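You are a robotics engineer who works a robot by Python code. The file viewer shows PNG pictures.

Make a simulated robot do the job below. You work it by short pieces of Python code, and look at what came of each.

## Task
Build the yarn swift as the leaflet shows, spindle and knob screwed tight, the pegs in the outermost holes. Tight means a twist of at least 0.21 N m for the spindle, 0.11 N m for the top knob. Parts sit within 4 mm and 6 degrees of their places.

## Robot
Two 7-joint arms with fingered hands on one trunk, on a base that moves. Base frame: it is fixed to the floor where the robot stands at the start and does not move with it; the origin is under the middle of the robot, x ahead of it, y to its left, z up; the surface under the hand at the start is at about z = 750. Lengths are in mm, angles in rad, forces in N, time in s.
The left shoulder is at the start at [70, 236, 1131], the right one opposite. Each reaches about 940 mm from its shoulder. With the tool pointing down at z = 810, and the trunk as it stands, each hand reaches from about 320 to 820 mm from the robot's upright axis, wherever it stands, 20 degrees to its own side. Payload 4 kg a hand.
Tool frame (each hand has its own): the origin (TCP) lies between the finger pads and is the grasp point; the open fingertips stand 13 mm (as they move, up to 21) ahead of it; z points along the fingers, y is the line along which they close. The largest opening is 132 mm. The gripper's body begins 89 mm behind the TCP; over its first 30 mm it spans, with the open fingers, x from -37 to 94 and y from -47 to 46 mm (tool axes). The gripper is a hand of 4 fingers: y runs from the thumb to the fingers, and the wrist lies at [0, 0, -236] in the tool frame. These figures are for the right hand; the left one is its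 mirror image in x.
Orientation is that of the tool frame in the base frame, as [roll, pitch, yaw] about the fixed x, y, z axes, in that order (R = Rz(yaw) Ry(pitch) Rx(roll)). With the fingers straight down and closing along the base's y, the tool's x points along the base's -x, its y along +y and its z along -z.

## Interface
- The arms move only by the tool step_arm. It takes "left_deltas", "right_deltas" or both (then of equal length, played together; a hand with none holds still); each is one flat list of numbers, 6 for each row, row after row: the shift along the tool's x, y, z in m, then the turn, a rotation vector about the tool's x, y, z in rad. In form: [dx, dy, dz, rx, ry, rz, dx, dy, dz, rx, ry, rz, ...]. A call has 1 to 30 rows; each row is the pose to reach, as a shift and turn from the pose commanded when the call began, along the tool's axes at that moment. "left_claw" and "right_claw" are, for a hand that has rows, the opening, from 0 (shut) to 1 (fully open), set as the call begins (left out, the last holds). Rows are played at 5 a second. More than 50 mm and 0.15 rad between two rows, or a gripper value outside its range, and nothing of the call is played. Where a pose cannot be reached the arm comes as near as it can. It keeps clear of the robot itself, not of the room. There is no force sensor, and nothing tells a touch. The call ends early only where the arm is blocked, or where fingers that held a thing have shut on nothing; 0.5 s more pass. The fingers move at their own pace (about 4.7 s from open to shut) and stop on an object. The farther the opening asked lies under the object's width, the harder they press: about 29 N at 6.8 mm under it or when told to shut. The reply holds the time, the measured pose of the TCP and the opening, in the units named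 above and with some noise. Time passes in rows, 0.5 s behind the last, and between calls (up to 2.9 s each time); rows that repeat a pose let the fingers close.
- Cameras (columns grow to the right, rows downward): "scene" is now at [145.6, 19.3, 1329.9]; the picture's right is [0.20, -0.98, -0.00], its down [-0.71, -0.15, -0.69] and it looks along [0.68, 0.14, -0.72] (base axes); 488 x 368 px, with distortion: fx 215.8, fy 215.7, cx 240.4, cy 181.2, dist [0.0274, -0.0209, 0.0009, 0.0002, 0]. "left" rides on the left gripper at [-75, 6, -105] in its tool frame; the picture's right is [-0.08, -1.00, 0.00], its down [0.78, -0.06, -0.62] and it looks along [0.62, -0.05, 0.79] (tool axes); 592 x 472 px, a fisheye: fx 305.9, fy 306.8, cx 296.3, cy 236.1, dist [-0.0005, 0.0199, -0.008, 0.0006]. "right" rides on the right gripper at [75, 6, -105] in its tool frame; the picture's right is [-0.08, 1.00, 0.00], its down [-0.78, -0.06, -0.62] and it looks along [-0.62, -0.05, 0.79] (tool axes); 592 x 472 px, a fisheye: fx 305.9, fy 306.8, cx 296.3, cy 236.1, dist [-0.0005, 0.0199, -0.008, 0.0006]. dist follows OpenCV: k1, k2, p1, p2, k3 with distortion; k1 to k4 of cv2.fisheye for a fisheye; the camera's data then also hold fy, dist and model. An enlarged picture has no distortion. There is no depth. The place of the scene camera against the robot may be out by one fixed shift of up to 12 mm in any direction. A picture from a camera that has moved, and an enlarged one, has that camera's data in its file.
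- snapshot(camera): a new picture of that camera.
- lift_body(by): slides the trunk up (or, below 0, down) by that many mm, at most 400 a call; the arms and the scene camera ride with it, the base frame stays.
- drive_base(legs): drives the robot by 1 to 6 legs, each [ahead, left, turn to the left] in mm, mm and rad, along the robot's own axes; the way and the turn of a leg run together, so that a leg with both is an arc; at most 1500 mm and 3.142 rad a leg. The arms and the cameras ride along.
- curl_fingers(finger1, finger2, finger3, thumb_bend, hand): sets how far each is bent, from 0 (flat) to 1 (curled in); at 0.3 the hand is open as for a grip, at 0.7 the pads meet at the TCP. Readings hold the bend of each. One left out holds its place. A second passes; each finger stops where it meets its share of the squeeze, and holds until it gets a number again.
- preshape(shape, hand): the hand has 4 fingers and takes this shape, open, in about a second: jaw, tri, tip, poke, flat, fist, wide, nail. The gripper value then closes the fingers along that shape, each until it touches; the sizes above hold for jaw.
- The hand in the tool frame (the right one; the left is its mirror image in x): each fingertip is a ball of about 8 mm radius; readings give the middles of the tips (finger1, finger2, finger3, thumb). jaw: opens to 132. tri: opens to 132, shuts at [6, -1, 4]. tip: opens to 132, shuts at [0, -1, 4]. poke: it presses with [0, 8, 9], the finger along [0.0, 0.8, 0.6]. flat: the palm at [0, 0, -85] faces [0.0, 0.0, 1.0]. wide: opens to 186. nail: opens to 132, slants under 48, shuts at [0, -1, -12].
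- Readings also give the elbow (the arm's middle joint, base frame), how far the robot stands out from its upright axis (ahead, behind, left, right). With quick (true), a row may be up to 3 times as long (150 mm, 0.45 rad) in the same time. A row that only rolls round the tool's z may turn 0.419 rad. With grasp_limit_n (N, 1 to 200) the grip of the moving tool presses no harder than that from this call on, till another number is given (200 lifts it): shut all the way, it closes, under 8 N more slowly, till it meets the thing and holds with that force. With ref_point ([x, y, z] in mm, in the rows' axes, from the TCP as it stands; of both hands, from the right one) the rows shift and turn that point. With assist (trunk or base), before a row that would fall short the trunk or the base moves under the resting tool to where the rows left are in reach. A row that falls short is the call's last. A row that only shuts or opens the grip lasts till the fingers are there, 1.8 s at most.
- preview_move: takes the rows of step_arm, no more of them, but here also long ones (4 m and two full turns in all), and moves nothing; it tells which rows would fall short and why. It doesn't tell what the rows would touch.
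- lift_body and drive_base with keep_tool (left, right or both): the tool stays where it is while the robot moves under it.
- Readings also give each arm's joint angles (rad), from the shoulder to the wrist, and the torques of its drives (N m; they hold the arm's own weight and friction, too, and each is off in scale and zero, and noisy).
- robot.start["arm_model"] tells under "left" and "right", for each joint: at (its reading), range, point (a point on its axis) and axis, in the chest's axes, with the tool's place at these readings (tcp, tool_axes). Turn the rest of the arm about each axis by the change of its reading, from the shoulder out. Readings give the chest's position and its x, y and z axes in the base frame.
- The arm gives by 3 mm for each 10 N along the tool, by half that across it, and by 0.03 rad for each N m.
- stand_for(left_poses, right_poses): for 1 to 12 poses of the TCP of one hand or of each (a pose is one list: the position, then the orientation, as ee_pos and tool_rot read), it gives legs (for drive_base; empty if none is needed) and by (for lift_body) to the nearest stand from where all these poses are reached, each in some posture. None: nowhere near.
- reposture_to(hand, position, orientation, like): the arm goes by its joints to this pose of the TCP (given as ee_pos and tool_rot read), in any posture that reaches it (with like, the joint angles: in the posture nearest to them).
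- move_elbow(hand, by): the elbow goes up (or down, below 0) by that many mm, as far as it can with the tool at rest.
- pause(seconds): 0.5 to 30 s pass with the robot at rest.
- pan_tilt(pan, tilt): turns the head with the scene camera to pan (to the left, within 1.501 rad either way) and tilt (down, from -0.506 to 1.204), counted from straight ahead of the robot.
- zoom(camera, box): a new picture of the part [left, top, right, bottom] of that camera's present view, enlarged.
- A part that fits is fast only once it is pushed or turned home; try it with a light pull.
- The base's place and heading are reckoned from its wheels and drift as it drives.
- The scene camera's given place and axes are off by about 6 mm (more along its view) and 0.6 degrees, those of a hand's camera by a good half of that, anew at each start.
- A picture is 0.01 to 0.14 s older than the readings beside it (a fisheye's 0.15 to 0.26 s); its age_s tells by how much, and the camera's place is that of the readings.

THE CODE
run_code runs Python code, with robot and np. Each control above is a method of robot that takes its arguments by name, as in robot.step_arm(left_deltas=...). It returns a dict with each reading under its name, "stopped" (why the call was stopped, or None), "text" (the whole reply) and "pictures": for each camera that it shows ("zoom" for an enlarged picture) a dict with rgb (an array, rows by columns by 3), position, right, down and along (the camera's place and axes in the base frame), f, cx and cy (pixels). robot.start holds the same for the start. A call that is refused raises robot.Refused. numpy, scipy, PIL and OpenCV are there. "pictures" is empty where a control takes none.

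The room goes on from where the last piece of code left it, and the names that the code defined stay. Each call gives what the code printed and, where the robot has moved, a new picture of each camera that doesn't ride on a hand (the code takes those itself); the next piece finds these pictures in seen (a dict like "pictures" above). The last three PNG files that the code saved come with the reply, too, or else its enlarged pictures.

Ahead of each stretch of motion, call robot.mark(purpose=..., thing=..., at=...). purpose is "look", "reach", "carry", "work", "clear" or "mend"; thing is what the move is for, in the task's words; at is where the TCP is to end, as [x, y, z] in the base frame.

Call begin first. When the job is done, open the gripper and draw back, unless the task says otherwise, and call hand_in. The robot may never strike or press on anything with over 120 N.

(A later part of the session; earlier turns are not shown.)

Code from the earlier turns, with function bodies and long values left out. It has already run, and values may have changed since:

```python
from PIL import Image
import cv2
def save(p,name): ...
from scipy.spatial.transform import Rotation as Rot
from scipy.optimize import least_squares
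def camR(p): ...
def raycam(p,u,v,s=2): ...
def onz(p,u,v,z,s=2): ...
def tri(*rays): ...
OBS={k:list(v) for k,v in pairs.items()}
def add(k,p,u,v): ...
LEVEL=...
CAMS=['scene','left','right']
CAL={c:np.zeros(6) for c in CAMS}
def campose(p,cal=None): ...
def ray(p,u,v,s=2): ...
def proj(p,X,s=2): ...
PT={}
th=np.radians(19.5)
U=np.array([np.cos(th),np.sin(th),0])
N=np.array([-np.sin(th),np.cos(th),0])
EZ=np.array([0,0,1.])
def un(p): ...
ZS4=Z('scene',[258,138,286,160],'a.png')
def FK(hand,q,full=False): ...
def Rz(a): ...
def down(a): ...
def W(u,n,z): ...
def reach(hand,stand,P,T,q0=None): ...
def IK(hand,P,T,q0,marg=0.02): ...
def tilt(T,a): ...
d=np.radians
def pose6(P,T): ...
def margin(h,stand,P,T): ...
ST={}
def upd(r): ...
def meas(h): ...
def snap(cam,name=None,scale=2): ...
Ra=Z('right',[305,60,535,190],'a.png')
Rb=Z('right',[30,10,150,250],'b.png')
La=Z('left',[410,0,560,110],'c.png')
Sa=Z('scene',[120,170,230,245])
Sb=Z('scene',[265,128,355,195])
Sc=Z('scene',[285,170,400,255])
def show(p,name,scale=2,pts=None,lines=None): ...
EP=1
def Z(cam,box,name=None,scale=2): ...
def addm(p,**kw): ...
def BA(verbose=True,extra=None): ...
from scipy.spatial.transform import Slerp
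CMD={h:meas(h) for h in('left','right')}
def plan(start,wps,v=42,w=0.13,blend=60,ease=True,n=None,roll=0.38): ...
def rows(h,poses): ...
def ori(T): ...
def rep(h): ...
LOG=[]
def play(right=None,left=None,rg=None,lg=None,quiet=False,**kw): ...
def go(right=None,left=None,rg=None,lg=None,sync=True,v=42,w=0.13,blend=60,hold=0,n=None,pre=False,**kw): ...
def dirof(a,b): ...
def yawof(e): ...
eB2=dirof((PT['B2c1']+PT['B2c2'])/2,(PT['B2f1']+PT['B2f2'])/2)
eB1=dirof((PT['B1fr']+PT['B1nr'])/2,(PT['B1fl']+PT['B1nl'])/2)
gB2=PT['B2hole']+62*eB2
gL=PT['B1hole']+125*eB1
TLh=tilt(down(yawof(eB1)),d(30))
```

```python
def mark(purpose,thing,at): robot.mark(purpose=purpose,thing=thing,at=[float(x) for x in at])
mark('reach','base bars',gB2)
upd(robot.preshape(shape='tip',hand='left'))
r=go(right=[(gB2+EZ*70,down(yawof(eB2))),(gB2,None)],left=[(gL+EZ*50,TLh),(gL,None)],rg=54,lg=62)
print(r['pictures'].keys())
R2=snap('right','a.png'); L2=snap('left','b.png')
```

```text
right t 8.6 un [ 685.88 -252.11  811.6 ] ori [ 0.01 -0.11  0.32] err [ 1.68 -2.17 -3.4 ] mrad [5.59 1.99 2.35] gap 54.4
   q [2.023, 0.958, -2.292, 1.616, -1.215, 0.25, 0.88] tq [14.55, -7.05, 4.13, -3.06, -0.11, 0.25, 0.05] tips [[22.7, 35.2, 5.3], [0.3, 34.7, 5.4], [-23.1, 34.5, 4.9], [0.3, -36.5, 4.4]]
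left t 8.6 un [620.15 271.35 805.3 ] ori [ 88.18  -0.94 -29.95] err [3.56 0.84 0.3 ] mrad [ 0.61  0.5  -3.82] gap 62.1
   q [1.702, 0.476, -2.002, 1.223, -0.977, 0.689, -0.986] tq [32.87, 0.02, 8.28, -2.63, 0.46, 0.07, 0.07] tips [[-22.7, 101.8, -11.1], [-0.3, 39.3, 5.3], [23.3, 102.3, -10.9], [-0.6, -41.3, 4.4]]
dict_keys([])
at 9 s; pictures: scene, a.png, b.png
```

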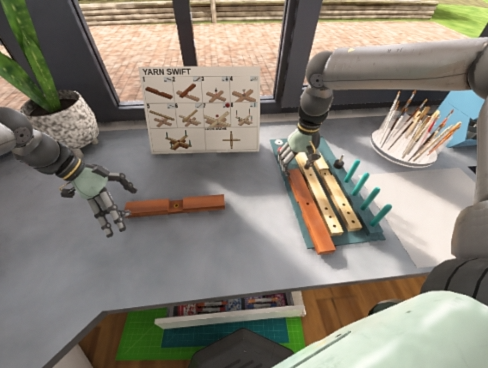

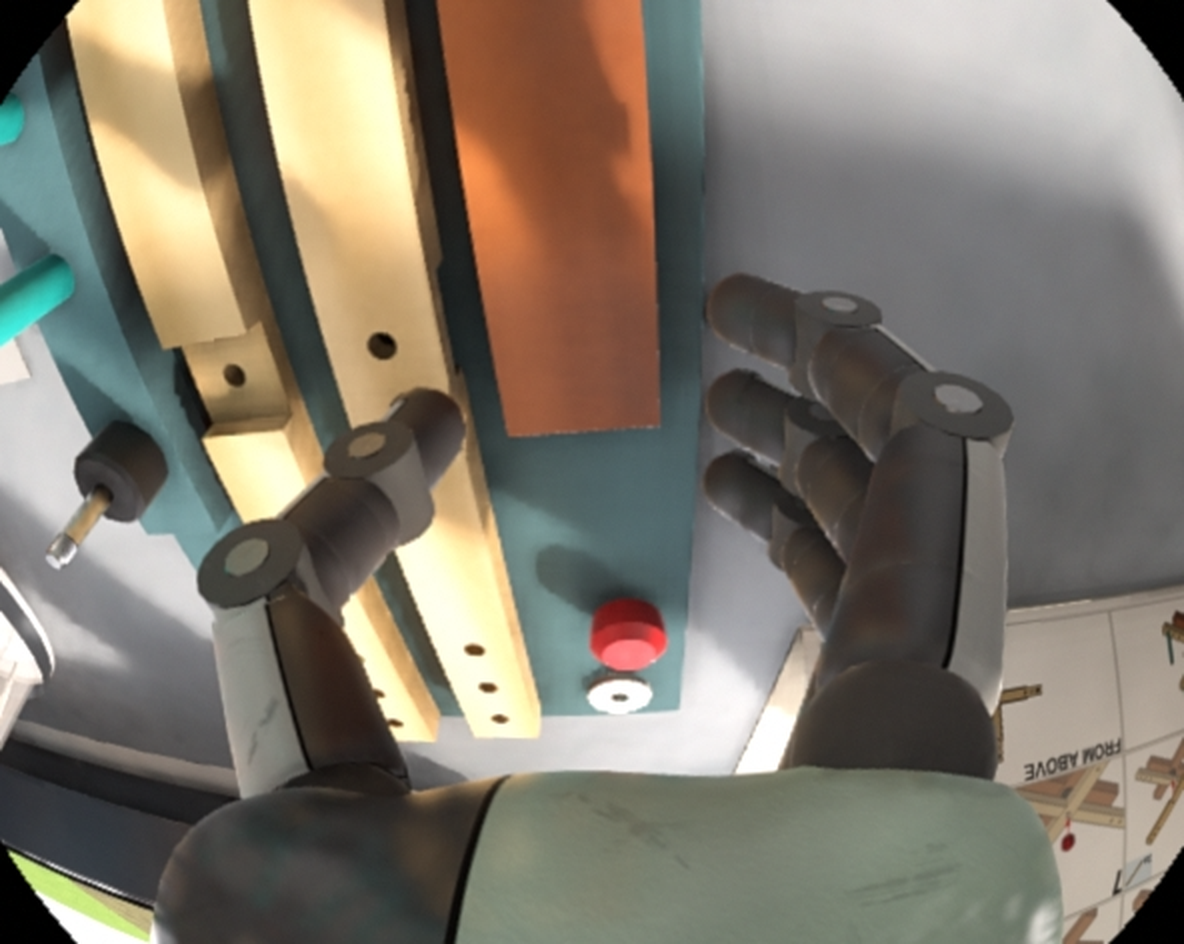

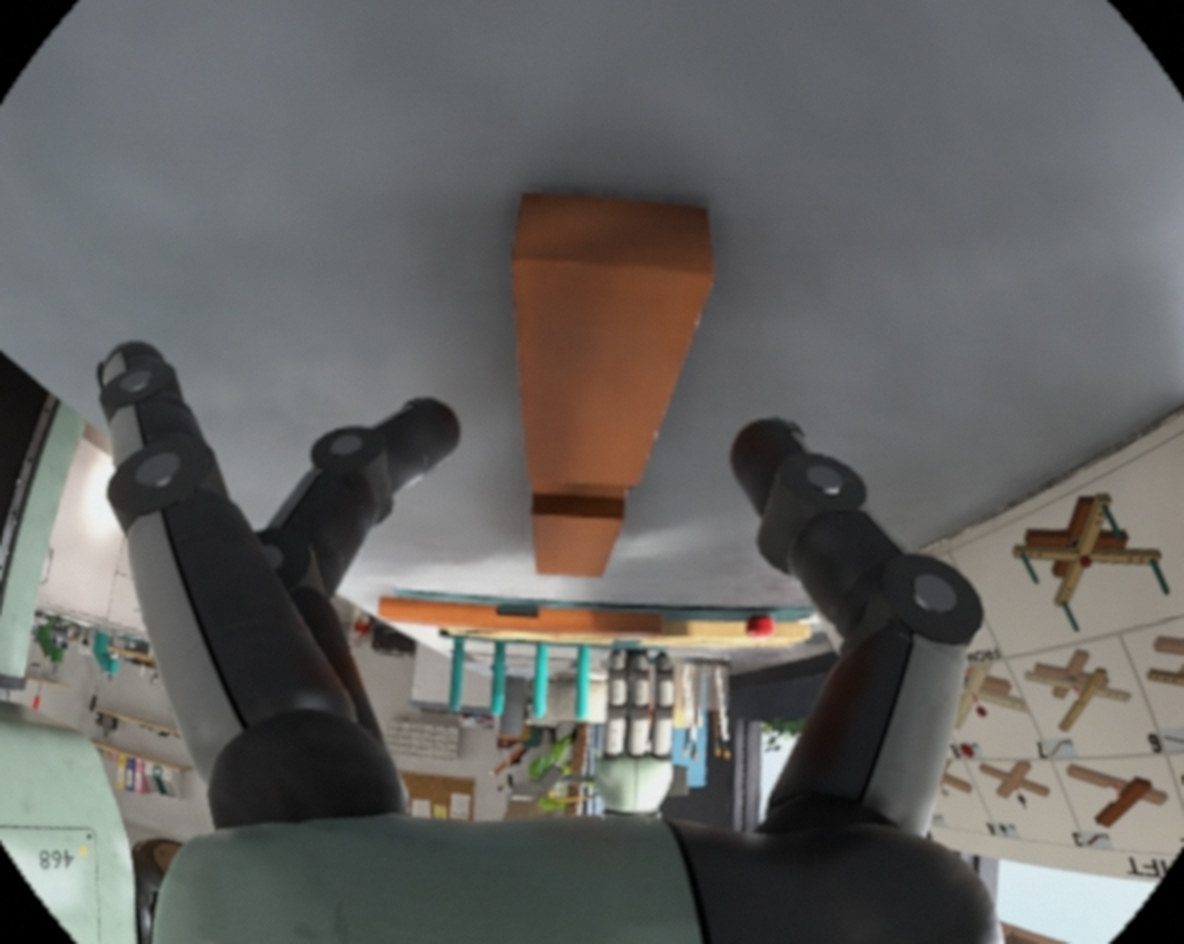

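```python
Rc=Z('right',[15,100,345,300]); show(Rc,'a.png',pts=list(PT.values()))
Rd=Z('right',[180,280,350,380]); show(Rd,'b.png',pts=list(PT.values()))
Sd=Z('scene',[275,160,400,260]); show(Sd,'c.png',pts=list(PT.values()))
```

```text
at 9 s; pictures: a.png, b.png, c.png
```

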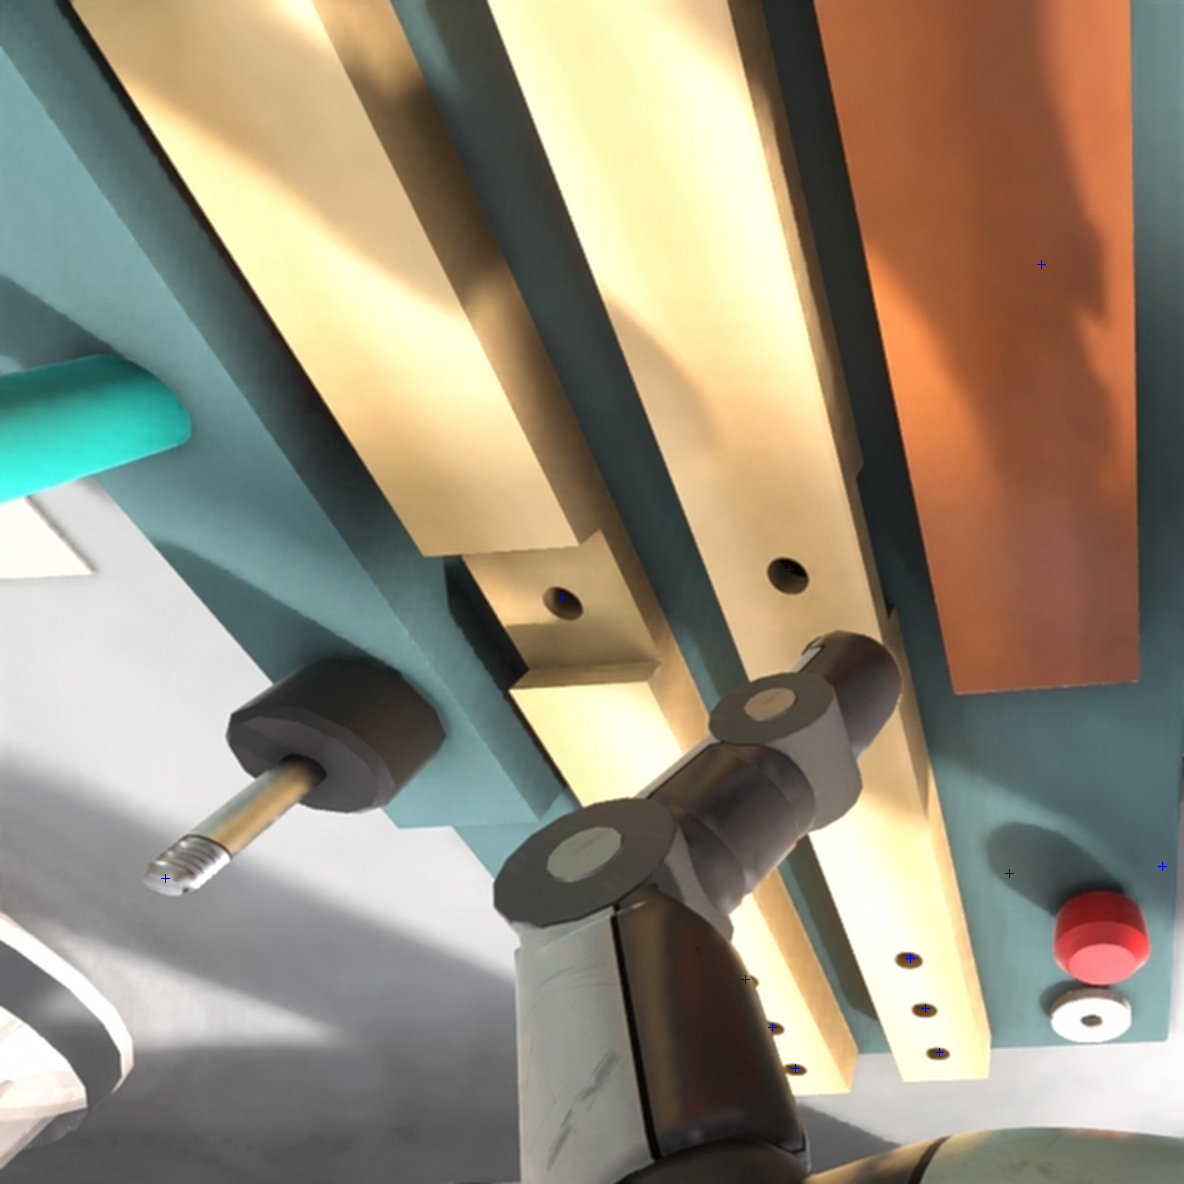

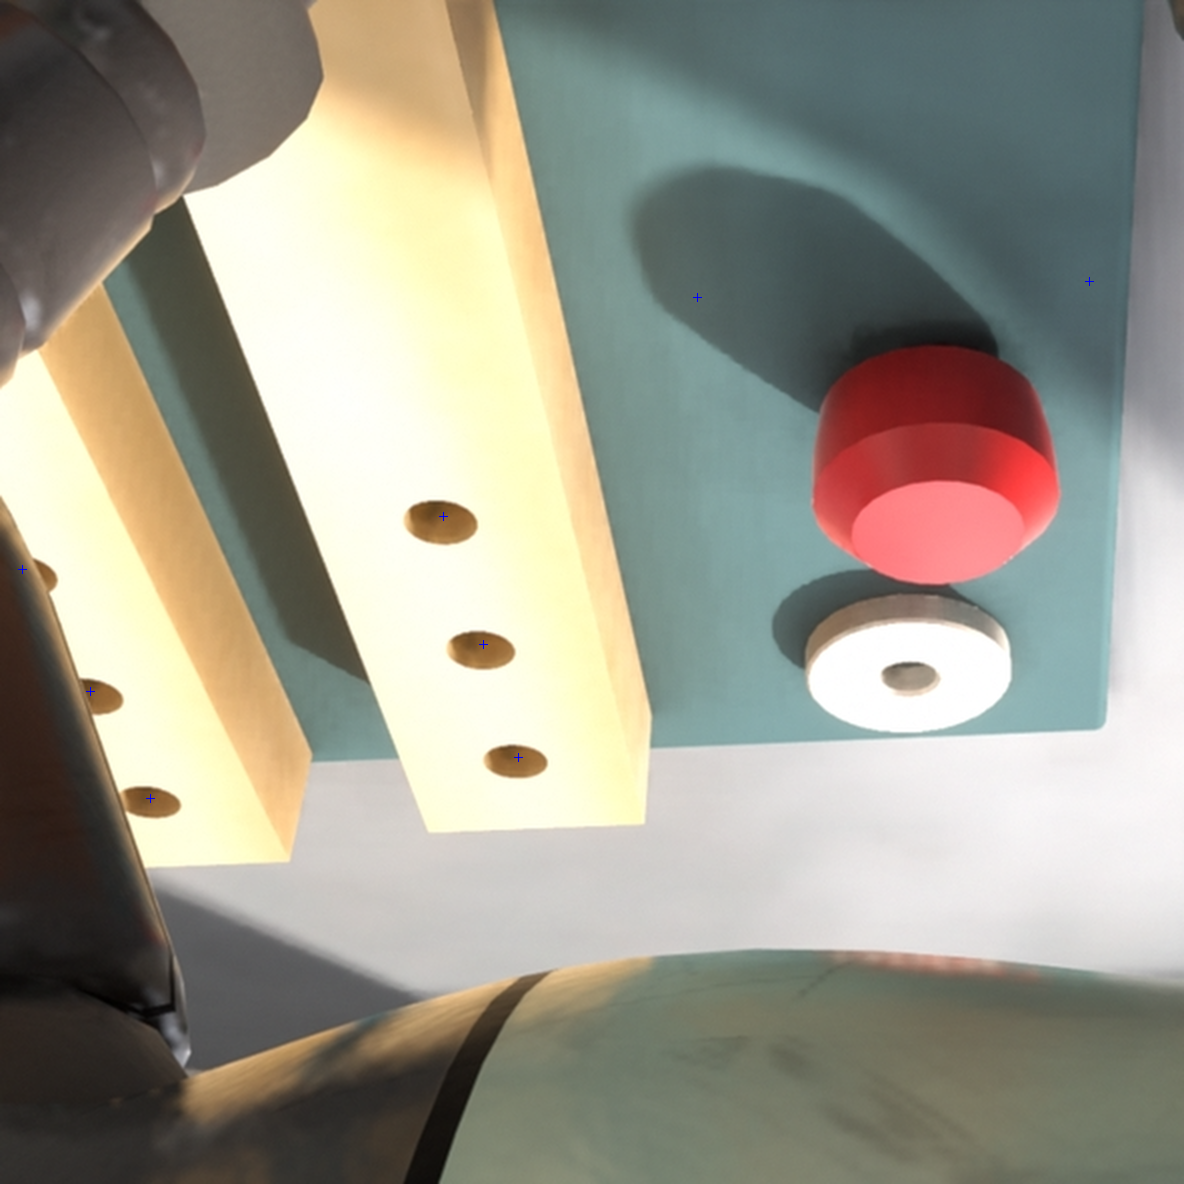

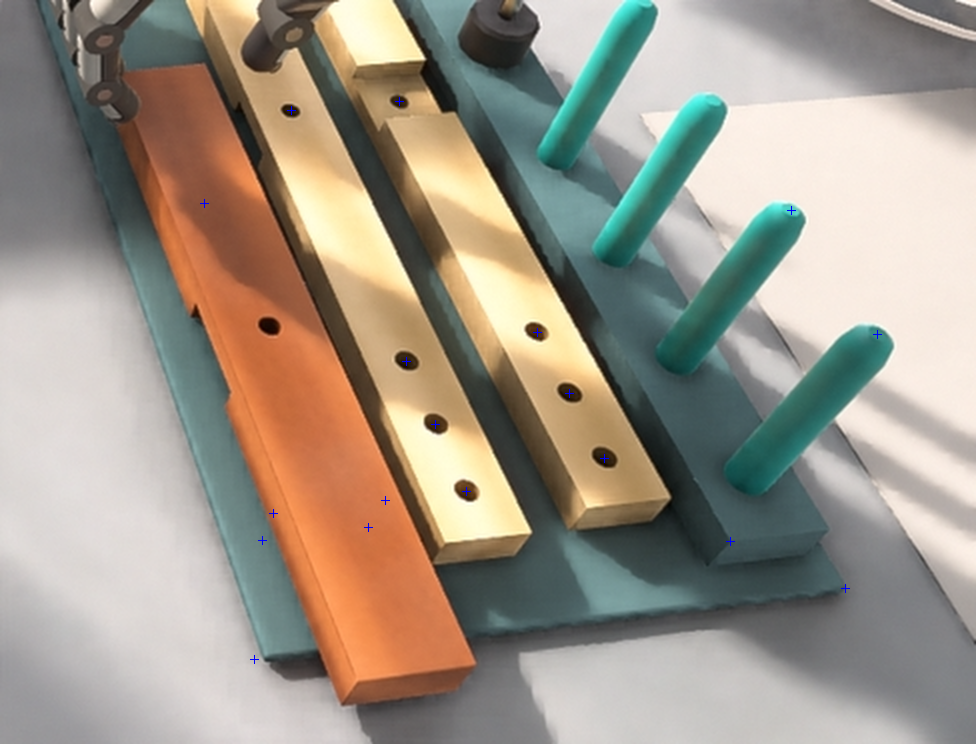

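```python
addm(Rc,A2c=(788,575),A1c=(562,602),sptop=(163,883),B2xf2=(954,694),B2xf1=(1140,681))
addm(Rd,A2f3=(441,522),A2f2=(480,649),A2f1=(515,761),A1f1=(150,802),knobtop=(938,532),washtop=(910,678))
addm(ZS4,knobtop=(451,424),washtop=(371,243))
addm(Sb,knobtop=(189,236),washtop=(151,162))
addm(Sd,B2xhole=(269,325),B2xc1=(355,679),B2xc2=(476,663),B2xf2=(205,64),A2c=(290,110),A2n1=(466,490),A1n1=(604,457),A2n3=(406,360),A1c=(399,101))
LEVEL[1]+=['B2xf1','B2xf2','B2xhole','B2xc1','B2xc2']
Lb=Z('left',[240,90,370,300]); show(Lb,'a.png',pts=list(PT.values()))
# fingertips seen by the right camera
Re=Z('right',[185,120,415,275]); P,T=meas('right')
def circ(c,r,ax=EZ,n=40):
    ax=ax/np.linalg.norm(ax); a=np.cross(ax,[0.3,0.8,0.1]); a/=np.linalg.norm(a); b=np.cross(ax,a); t=np.linspace(0,2*np.pi,n)
    return c+r*(np.cos(t)[:,None]*a+np.sin(t)[:,None]*b)
tips=[P+T@np.array(t) for t in ST['right_fingertips']]
show(Re,'b.png',pts=tips,lines=[circ(t,8,t-campose(Re)[0]) for t in tips])
```

```text
at 9 s; pictures: a.png, b.png
```

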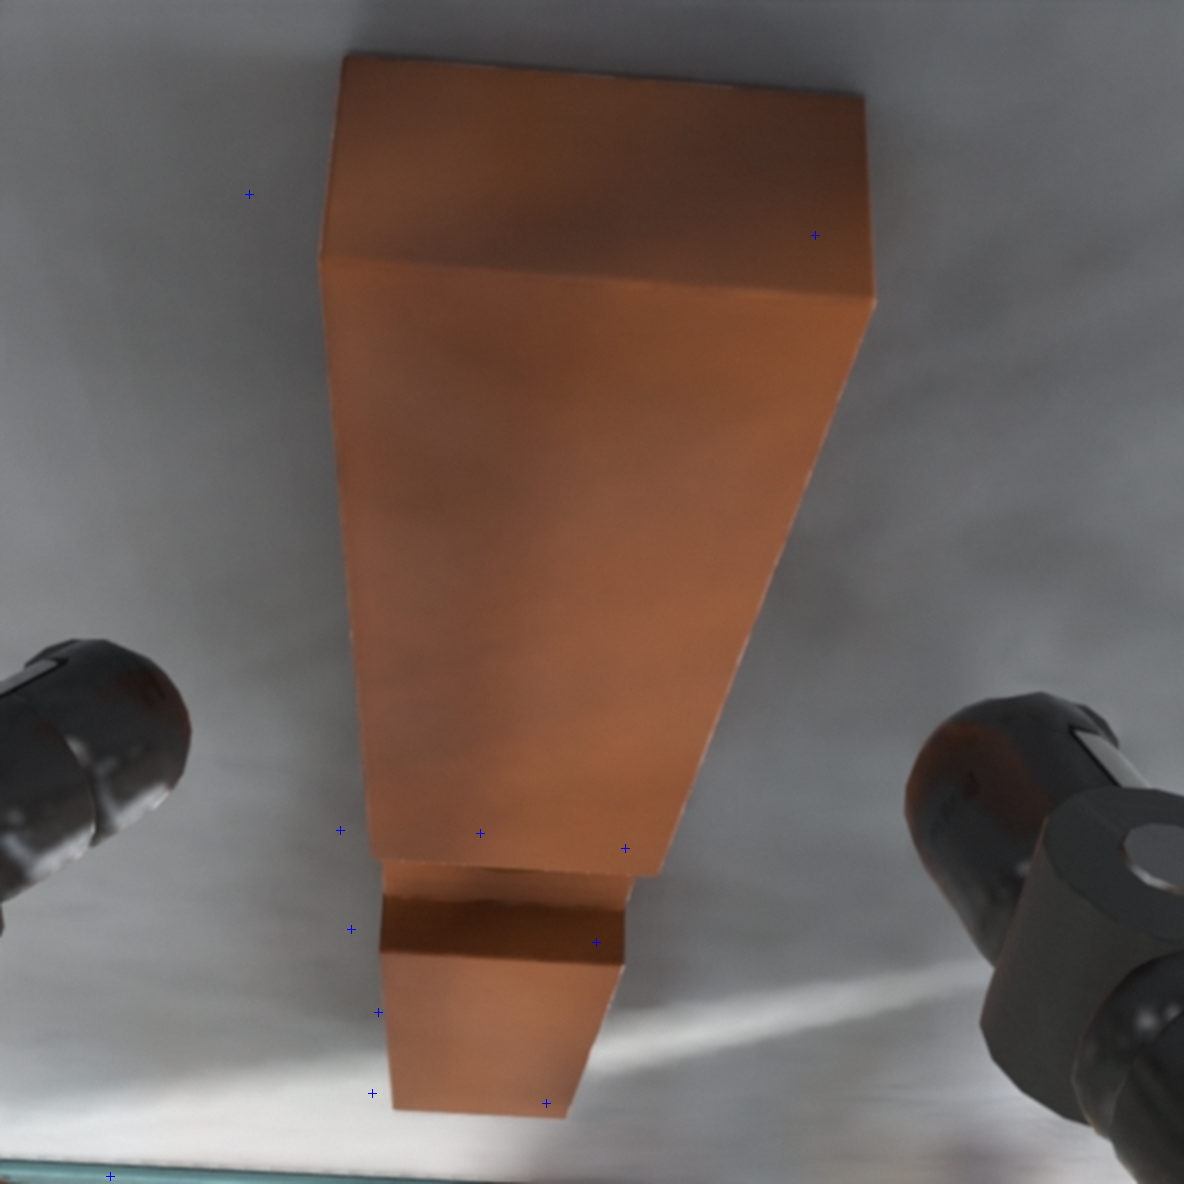

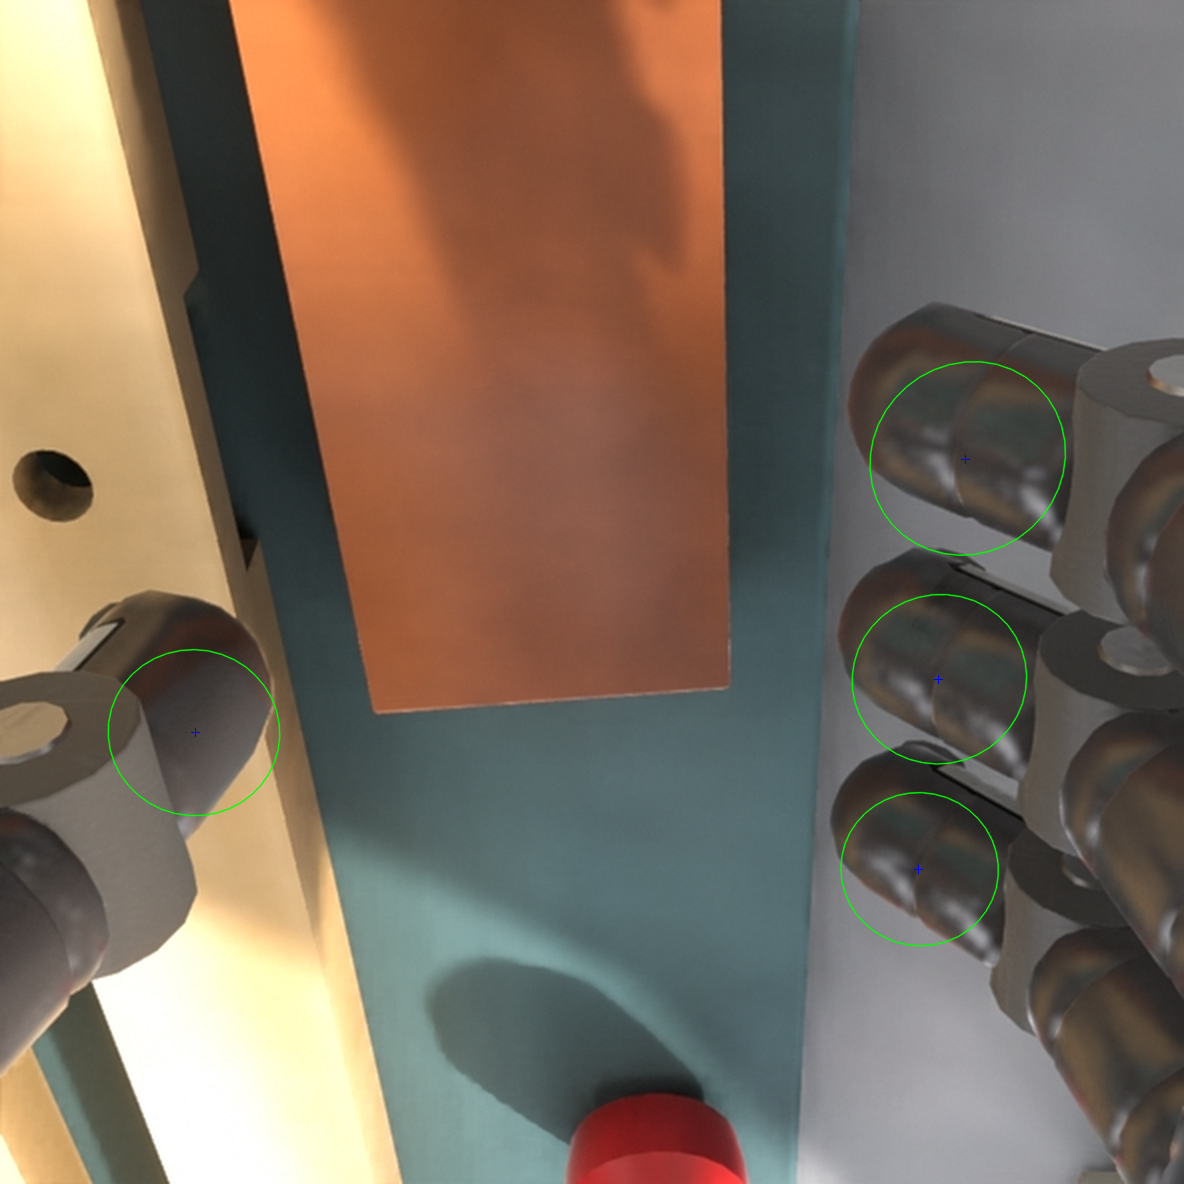

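```python
addm(Lb,B1nl=(319,258),B1fl=(876,301),B1n_nl=(371,857),B1n_fl=(660,875),B1n_nr=(381,951),B1n_fr=(624,965),B1nr=(393,1108),B1fr=(567,1118),B1nlb=(344,54),B1flb=(864,96))
addm(Sa,B1nlb=(54,463),B1nrb=(933,386)); LEVEL.append(['B1nlb','B1flb','B1nrb'])
for p in (Ra,Rc,La,Lb):
    P,T=p['tool'] if 'tool' in p else (None,None)
    if P is not None: print(p['cam'],T.T@(p['position']-P),(T.T@camR(p)).T.ravel()*100)
import inspect
TOBS=[]   # (pic,u,v,tool point,sigma mm)
PRI=np.array([[8,8,10,.01,.01,.01],[4,4,5,.006,.006,.006],[4,4,5,.006,.006,.006]])
def BA(verbose=True,extra=None):
    names=[k for k in OBS if len(OBS[k])>1 or any(k in L for L in LEVEL)]
    idx={k:i for i,k in enumerate(names)}
    X0=np.array([PT[k] if k in PT else (tri(*[ray(*a) for a in OBS[k]])[0] if len(OBS[k])>1 else onz(*OBS[k][0],770)) for k in names])
    views={}; ob=[]
    for k in names:
        for p,u,v in OBS[k]:
            key=(p['cam'],)+tuple(np.round(p['position'],1))+tuple(np.round(p['right'],4))
            if key not in views: views[key]=(len(views),p)
            ob.append((idx[k],views[key][0],raycam(p,u,v),p['f']))
    V=[p for _,p in views.values()]; nv=len(V)
    Vo=np.array([p['position'] for p in V],float); VR=np.array([camR(p) for p in V]); Vc=np.array([CAMS.index(p['cam']) for p in V]); Ve=np.array([p['ep'] for p in V])
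    oi=np.array([o[0] for o in ob]); ov=np.array([o[1] for o in ob]); od=np.array([o[2] for o in ob]); sg=np.array([np.hypot(0.4/o[3],0.0003) for o in ob])
    es=np.tile([.4,.4,.4,.001,.001,.001],(nv,1)); es[(Vc==0)&(Ve!=EP),:3]=4
    n0=18+6*nv+3*EP
    TO=[(CAMS.index(p['cam']),camR(p).T@(p['tool'][0]+p['tool'][1]@np.array(t)-p['position']),raycam(p,u,v),s) for p,u,v,t,s in TOBS]
    def f(x,raw=False):
        c=x[:18].reshape(3,6); e=x[18:18+6*nv].reshape(nv,6); g=np.vstack([x[18+6*nv:n0].reshape(EP,3),np.zeros(3)]); X=x[n0:].reshape(-1,3)
        cc=c[Vc]+e
        o=Vo+np.einsum('nij,nj->ni',VR,cc[:,:3]); R=VR@Rot.from_rotvec(cc[:,3:]).as_matrix()
        G=Rot.from_rotvec(g[Ve,2:3]*EZ).as_matrix(); o=np.einsum('nij,nj->ni',G,o); o[:,:2]+=g[Ve,:2]; R=G@R
        q=np.einsum('ni,nij->nj',X[oi]-o[ov],R[ov]); n=np.linalg.norm(q,axis=1,keepdims=True)
        if raw: return np.linalg.norm(q/n-od,axis=1)*n[:,0]
        res=[((q/n-od)/np.hypot(sg[:,None],0.1/n)).ravel(),(c/PRI).ravel(),(e/es).ravel(),(g/[5,5,.02]).ravel()]
        for ci,t,dd,s in TO:
            q=cv2.Rodrigues(c[ci,3:].copy())[0].T@(t-c[ci,:3]); res.append((q-dd*np.linalg.norm(q))/s)
        for L in LEVEL:
            z=X[[idx[k] for k in L if k in idx],2]; res.append((z-z.mean())/0.1)
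        if extra: res.append(np.array(extra({k:X[i] for k,i in idx.items()})))
        return np.concatenate(res)
    x0=np.concatenate([np.concatenate([CAL[c] for c in CAMS]),np.zeros(6*nv+3*EP),X0.ravel()])
    s=least_squares(f,x0,x_scale='jac',max_nfev=8); s=least_squares(f,s.x,x_scale='jac',loss='soft_l1',f_scale=2,max_nfev=15)
    cov=np.linalg.inv(s.jac.T@s.jac); sd=np.sqrt(np.diag(cov))
    for i,c in enumerate(CAMS):
        CAL[c]=s.x[6*i:6*i+6]; print(c,CAL[c][:3],np.degrees(CAL[c][3:]),'sd',sd[6*i:6*i+3],np.degrees(sd[6*i+3:6*i+6]))
    print('drift',s.x[18+6*nv:n0].reshape(-1,3)*[1,1,57.3],'view dev',np.abs(s.x[18:18+6*nv].reshape(nv,6)/es).max(axis=1))
    X=s.x[n0:].reshape(-1,3); sx=sd[n0:].reshape(-1,3); rr=f(s.x,True)
    for k,i in idx.items():
        PT[k]=X[i]
        if verbose is True or (verbose and any(k.startswith(v) for v in verbose)): print(k,un(X[i]),'sd',sx[i],'maxres %.2f'%rr[oi==i].max())
    print('cost',s.cost,'n',len(ob),'max res',rr.max(),names[oi[rr.argmax()]])
BA(['B1','B2x','A2c','A2n','knob','wash','sp'])
P,T=meas('right')
print(proj(Re,np.array(tips)))
Lc=Z('left',[150,170,440,280]); P,T=meas('left'); tl=[P+T@np.array(t) for t in ST['left_fingertips']]
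show(Lc,'a.png',pts=tl,lines=[circ(t,8,t-campose(Lc)[0]) for t in tl])
```

```text
right [  75.17    5.83 -105.72] [ -7.57  99.71   0.13 -78.57  -5.89 -61.59 -61.4   -4.77  78.79]
left [ -73.84    6.06 -105.02] [ -7.9  -99.69   0.01  78.43  -6.22 -61.73  61.53  -4.87  78.68]
scene [-6.73 -2.67 11.77] [-0.3   0.12 -0.63] sd [1.7  1.92 2.95] [0.09 0.12 0.12]
left [-0.47 -3.81 -5.48] [0.19 0.14 0.03] sd [1.28 2.42 2.01] [0.09 0.11 0.12]
right [ 0.19  3.35 -2.29] [-0.29  0.05  0.09] sd [1.52 1.73 2.73] [0.08 0.1  0.12]
drift [[ 0.13  1.44 -0.56]] view dev [0.42 1.02 0.39 1.   0.21 0.29 0.4  0.91 0.85]
A2n1 [ 478.55 -306.6   772.34] sd [1.59 1.51 3.  ] maxres 0.28
A2n2 [ 508.58 -306.93  772.36] sd [1.6  1.52 3.  ] maxres 0.20
A2n3 [ 538.75 -307.35  772.35] sd [1.6  1.53 3.  ] maxres 0.22
A2c [ 679.12 -309.37  772.36] sd [1.61 1.6  3.  ] maxres 0.38
sptop [ 704.62 -418.25  829.6 ] sd [1.75 1.82 3.01] maxres 0.39
B1hole [617.81 146.6  759.98] sd [1.33 0.91 3.03] maxres 0.36
B1fl [643.71 295.52 770.17] sd [1.42 0.85 2.98] maxres 0.66
B1nl [600.27 296.53 770.14] sd [1.34 0.81 2.98] maxres 0.42
B1fr [635.47  -3.79 770.14] sd [1.36 1.09 2.98] maxres 0.38
B1nr [591.92  -2.82 770.12] sd [1.33 1.05 2.98] maxres 0.60
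B1n_fl [640.39 168.58 770.15] sd [1.36 0.91 2.98] maxres 0.56
B1n_fr [638.92 123.5  770.16] sd [1.35 0.94 2.98] maxres 0.70
B1n_nl [597.   169.74 770.13] sd [1.31 0.86 2.98] maxres 0.99
B1n_nr [595.78 124.42 770.14] sd [1.3  0.9  2.98] maxres 0.33
B1nrb [592.18  -2.9  748.83] sd [1.35 1.07 3.  ] maxres 0.23
B2xf2 [ 710.42 -277.63  776.36] sd [1.61 1.56 3.  ] maxres 0.66
B2xf1 [ 710.37 -233.48  776.37] sd [1.55 1.46 3.  ] maxres 0.00
knobtop [ 819.88 -246.49  777.47] sd [1.79 1.65 3.06] maxres 0.12
washtop [ 884.15 -252.27  759.13] sd [1.92 1.74 3.08] maxres 0.11
B2xhole [ 560.47 -255.79  776.37] sd [1.65 1.51 3.  ] maxres 0.00
B2xc1 [ 410.91 -233.91  776.37] sd [1.58 1.46 3.  ] maxres 0.00
B2xc2 [ 410.76 -278.66  776.37] sd [1.64 1.54 3.  ] maxres 0.00
B1nlb [600.36 296.55 748.82] sd [1.34 0.82 3.  ] maxres 0.07
B1flb [643.6  295.52 748.83] sd [1.44 0.88 3.  ] maxres 0.00
cost 47.279026743800124 n 184 max res 1.0571012880181212 B2f2
[[962.27 405.9 ]
 [934.55 631.78]
 [915.35 826.07]
 [189.14 685.9 ]]
at 9 s; pictures: a.png
```

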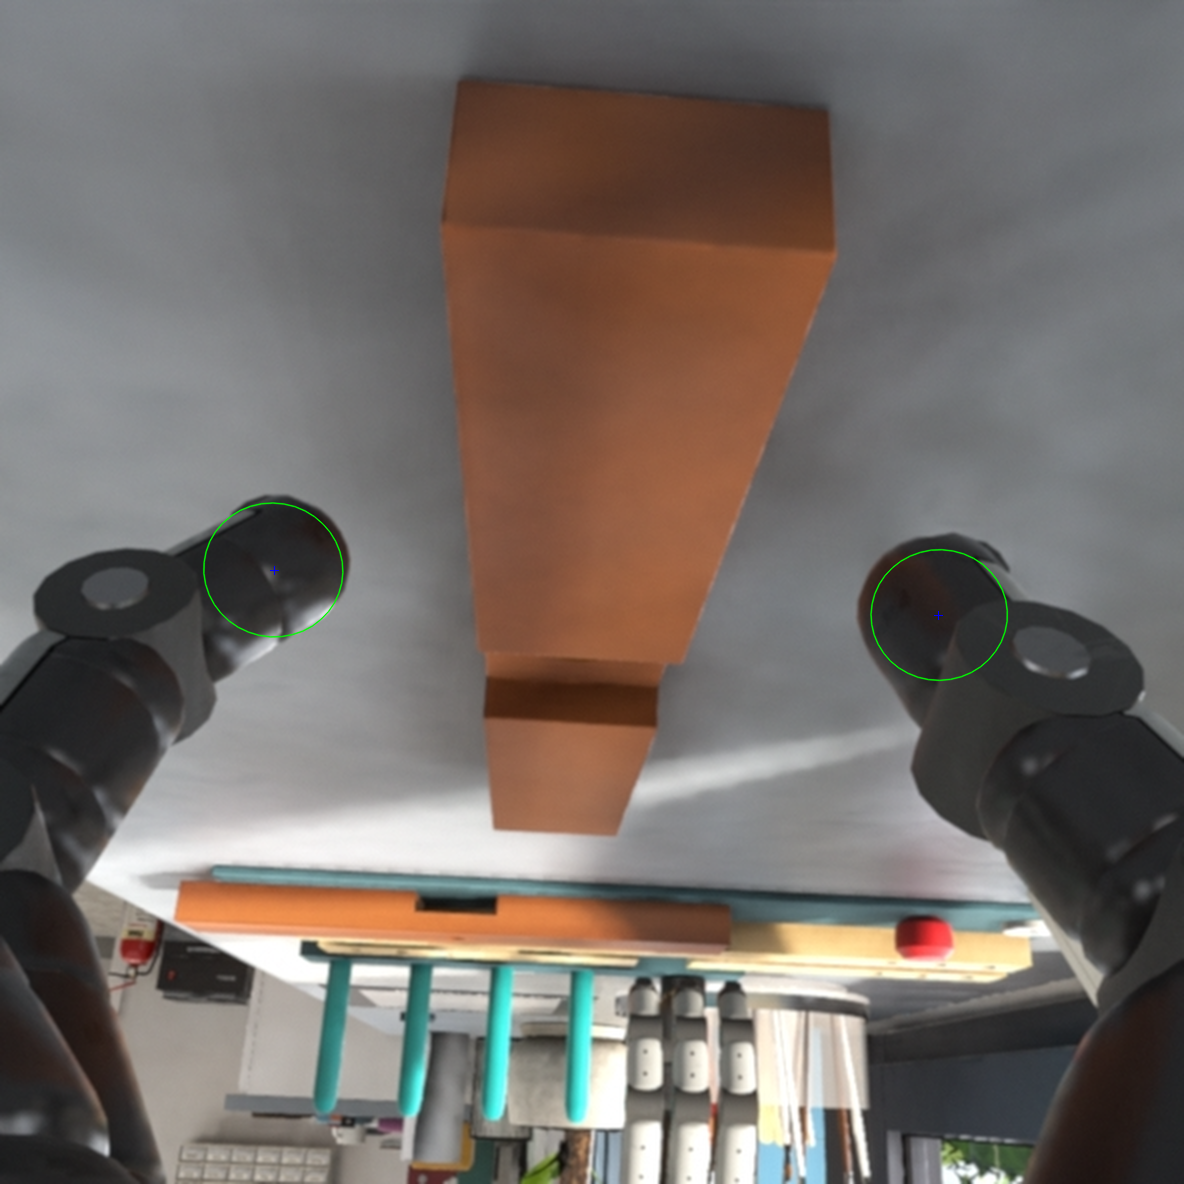

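```python
def _mount(s):
    a=np.array([-0.616*s,-0.0485,0.786]); a/=np.linalg.norm(a); r=np.array([-0.0785,0.9969*s,0]); r-=a*(a@r); r/=np.linalg.norm(r)
    return np.array([74.7*s,5.9,-105.]),np.array([r,np.cross(a,r),a]).T
MOUNT={'right':_mount(1),'left':_mount(-1)}
def toolof(p):
    t,M=MOUNT[p['cam']]; T=camR(p)@M.T; return np.array(p['position'])-T@t,T
def Z(cam,box,name=None,scale=2):
    p=robot.zoom(camera=cam,box=[int(round(b)) for b in box])['pictures']['zoom']; p['cam']=cam; p['ep']=EP
    if cam!='scene': p['tool']=toolof(p)
    if name: show(p,name,scale)
    return p
for p in (Re,Lc,Rc,Rd,Lb): p['tool']=toolof(p)
TOBS+= [(Re,948,401,(23,35,5.2),1),(Re,926,634,(0,35,5.2),1),(Re,910,826,(-23,35,5.2),1),(Re,180,683,(0,-36.5,4.4),1),(Lc,279,565,(0,39.2,5.2),.8),(Lc,936,611,(0,-41,4.4),.8)]
addm(Lc,B2xc1=(175,919),B2xf1=(729,951))
def dims(X): 
    n=lambda a,b:np.linalg.norm(X[a]-X[b])
    return [(n('A2n1','A2f1')-400)/.3,(n('A1n1','A1f1')-400)/.3,(n('B1fl','B1fr')-300)/.4,(n('B1nl','B1nr')-300)/.4]
BA(['B1','B2x','A2c','A2n','knob','wash','sp'],dims)
for p in (Re,Lc): print(un(p['tool'][0]),ori(p['tool'][1]))
```

```text
scene [-6.63 -4.02 10.73] [-0.37  0.08 -0.64] sd [1.26 0.95 0.95] [0.07 0.1  0.09]
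left [-0.91 -2.48 -6.38] [ 0.19  0.12 -0.03] sd [0.51 0.57 0.63] [0.07 0.09 0.08]
right [ 0.88  3.63 -3.5 ] [-0.26  0.07  0.07] sd [0.47 0.52 0.8 ] [0.07 0.08 0.09]
drift [[ 0.27  0.99 -0.55]] view dev [0.43 0.83 0.53 1.62 0.13 0.36 0.72 0.99 1.47]
A2n1 [ 478.17 -305.99  773.95] sd [0.9  0.61 0.75] maxres 0.27
A2n2 [ 508.14 -306.28  773.97] sd [0.9  0.62 0.75] maxres 0.21
A2n3 [ 538.25 -306.67  773.96] sd [0.89 0.61 0.76] maxres 0.28
A2c [ 678.33 -308.52  773.96] sd [0.81 0.65 0.75] maxres 0.57
sptop [ 703.97 -417.23  830.97] sd [1.   0.76 0.83] maxres 0.33
B1hole [617.19 147.01 761.29] sd [0.53 0.51 0.89] maxres 0.36
B1fl [643.1  296.1  771.44] sd [0.55 0.49 0.72] maxres 0.53
B1nl [599.64 297.03 771.43] sd [0.51 0.5  0.71] maxres 0.47
B1fr [634.89  -3.4  771.41] sd [0.55 0.49 0.72] maxres 0.38
B1nr [591.34  -2.46 771.4 ] sd [0.56 0.48 0.71] maxres 0.62
B1n_fl [639.82 169.04 771.4 ] sd [0.51 0.49 0.72] maxres 0.60
B1n_fr [638.35 123.93 771.42] sd [0.5  0.48 0.72] maxres 0.71
B1n_nl [596.41 170.14 771.41] sd [0.5  0.48 0.71] maxres 0.97
B1n_nr [595.19 124.82 771.42] sd [0.49 0.47 0.72] maxres 0.33
B1nrb [591.58  -2.45 750.15] sd [0.62 0.53 0.77] maxres 0.28
B2xf2 [ 709.39 -276.77  778.15] sd [0.82 0.66 0.75] maxres 0.64
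B2xf1 [ 709.11 -232.87  778.21] sd [0.76 0.64 0.75] maxres 2.42
knobtop [ 819.11 -245.69  778.68] sd [1.13 0.76 1.  ] maxres 0.11
washtop [ 883.26 -251.41  760.35] sd [1.27 0.84 1.05] maxres 0.14
B2xhole [ 559.84 -255.07  778.15] sd [1.01 0.73 0.75] maxres 0.00
B2xc1 [ 410.61 -233.38  778.13] sd [0.91 0.75 0.75] maxres 0.67
B2xc2 [ 410.4  -278.09  778.15] sd [1.02 0.78 0.75] maxres 0.00
B1nlb [599.69 297.06 750.14] sd [0.51 0.55 0.77] maxres 0.09
B1flb [642.94 296.13 750.15] sd [0.59 0.56 0.78] maxres 0.00
cost 62.10967640417475 n 186 max res 2.4205035562350883 B2xf1
[ 685.13 -252.09  812.11] [ 0.17 -0.28  0.26]
[619.99 270.68 805.63] [ 88.2   -0.95 -29.89]
at 9 s; pictures: none, as the robot has not moved
```

```python
OBS['B2xf1']=[o for o in OBS['B2xf1'] if o[0] is not Lc]
def intool(p,u,v,axis,val,s=2):
    o,dd=ray(p,u,v,s); P,T=p['tool']; o=T.T@(o-P); dd=T.T@dd; return o+dd*(val-o[axis])/dd[axis]
R2['tool']=toolof(R2)
for nm,(u,v) in dict(thumb_d=(366,445),thumb_p=(248,555)).items():
    print(nm,[intool(R2,u,v,0,x) for x in (9,10.5,12)])
for nm,(u,v) in dict(f1_d=(840,303),f1_p=(957,398)).items():
    print(nm,[intool(R2,u,v,0,23+x) for x in (8,9.5,11)])
print('f2_d',[intool(Re,1140,650,0,x) for x in (8,9.5,11)])
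```

```text
thumb_d [array([  9.  , -44.18, -14.33]), array([ 10.5 , -43.  , -16.54]), array([ 12.  , -41.83, -18.75])]
thumb_p [array([  9. , -58.5, -44.8]), array([ 10.5 , -56.99, -46.31]), array([ 12.  , -55.49, -47.81])]
f1_d [array([ 31.  ,  48.55, -10.76]), array([ 32.5 ,  47.09, -14.22]), array([ 34.  ,  45.63, -17.69])]
f1_p [array([ 31.  ,  55.22, -43.94]), array([ 32.5 ,  53.53, -46.25]), array([ 34.  ,  51.83, -48.56])]
f2_d [array([  8.  ,  47.89, -12.41]), array([  9.5 ,  46.95, -14.63]), array([ 11.  ,  46.01, -16.85])]
at 9 s; pictures: none, as the robot has not moved
```

```python
eB1=dirof((PT['B1fr']+PT['B1nr'])/2,(PT['B1fl']+PT['B1nl'])/2)
C0=(PT['B1hole']*4+sum(PT[k] for k in('B1fl','B1nl','B1fr','B1nr')))/8
gL=C0+125*eB1; gL[2]=768.5; TLh=tilt(down(yawof(eB1)),d(30))
mark('reach','second base bar',W(622,-251,794))
r=go(right=[(W(622,-251,806),down(th+d(0.2))),(W(622,-251,794),None)],left=[(gL,TLh)],rg=50,v=20)
R3=snap('right','a.png'); L3=snap('left','b.png',1)
for p in (R3,L3): p['tool']=toolof(p); print(un(p['tool'][0]),ori(p['tool'][1]))
Rf=Z('right',[190,0,400,215]); show(Rf,'c.png',pts=list(PT.values()),lines=[[W(540,-277.5,778),W(700,-276.9,778)],[W(540,-233.2,778),W(700,-232.9,778)],[W(540,-289.7,774),W(700,-291.7,774)]])
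```

```text
right t 10.3 un [ 622.74 -250.97  796.3 ] ori [ 0.07  0.   -0.32] err [0.74 0.03 2.3 ] mrad [-5.59 -0.01 -2.24] gap 50.6
   q [2.037, 1.089, -2.276, 1.873, -1.241, 0.12, 0.998] tq [12.27, -7.04, 4.31, -2.2, 0.08, -0.02, 0.08] tips [[23.2, 32.1, 5.0], [-0.4, 32.6, 4.9], [-23.4, 33.3, 4.9], [-0.5, -34.9, 3.4]]
left t 10.3 un [618.62 270.62 769.4 ] ori [ 88.78  -0.68 -30.01] err [-2.04 -1.24  0.9 ] mrad [-0.37  1.39  6.22] gap 62.1
   q [1.634, 0.463, -2.009, 1.189, -0.932, 0.66, -0.998] tq [33.33, 0.67, 8.59, -2.09, 0.45, 0.06, 0.06] tips [[-22.7, 101.8, -11.1], [-0.3, 39.3, 5.3], [23.3, 102.3, -10.9], [-0.6, -41.3, 4.4]]
[ 623.22 -251.87  796.49] [ 0.13 -0.11 -0.33]
[620.15 270.36 767.02] [ 88.53  -0.76 -29.89]
at 10 s; pictures: scene, a.png, b.png, c.png
```

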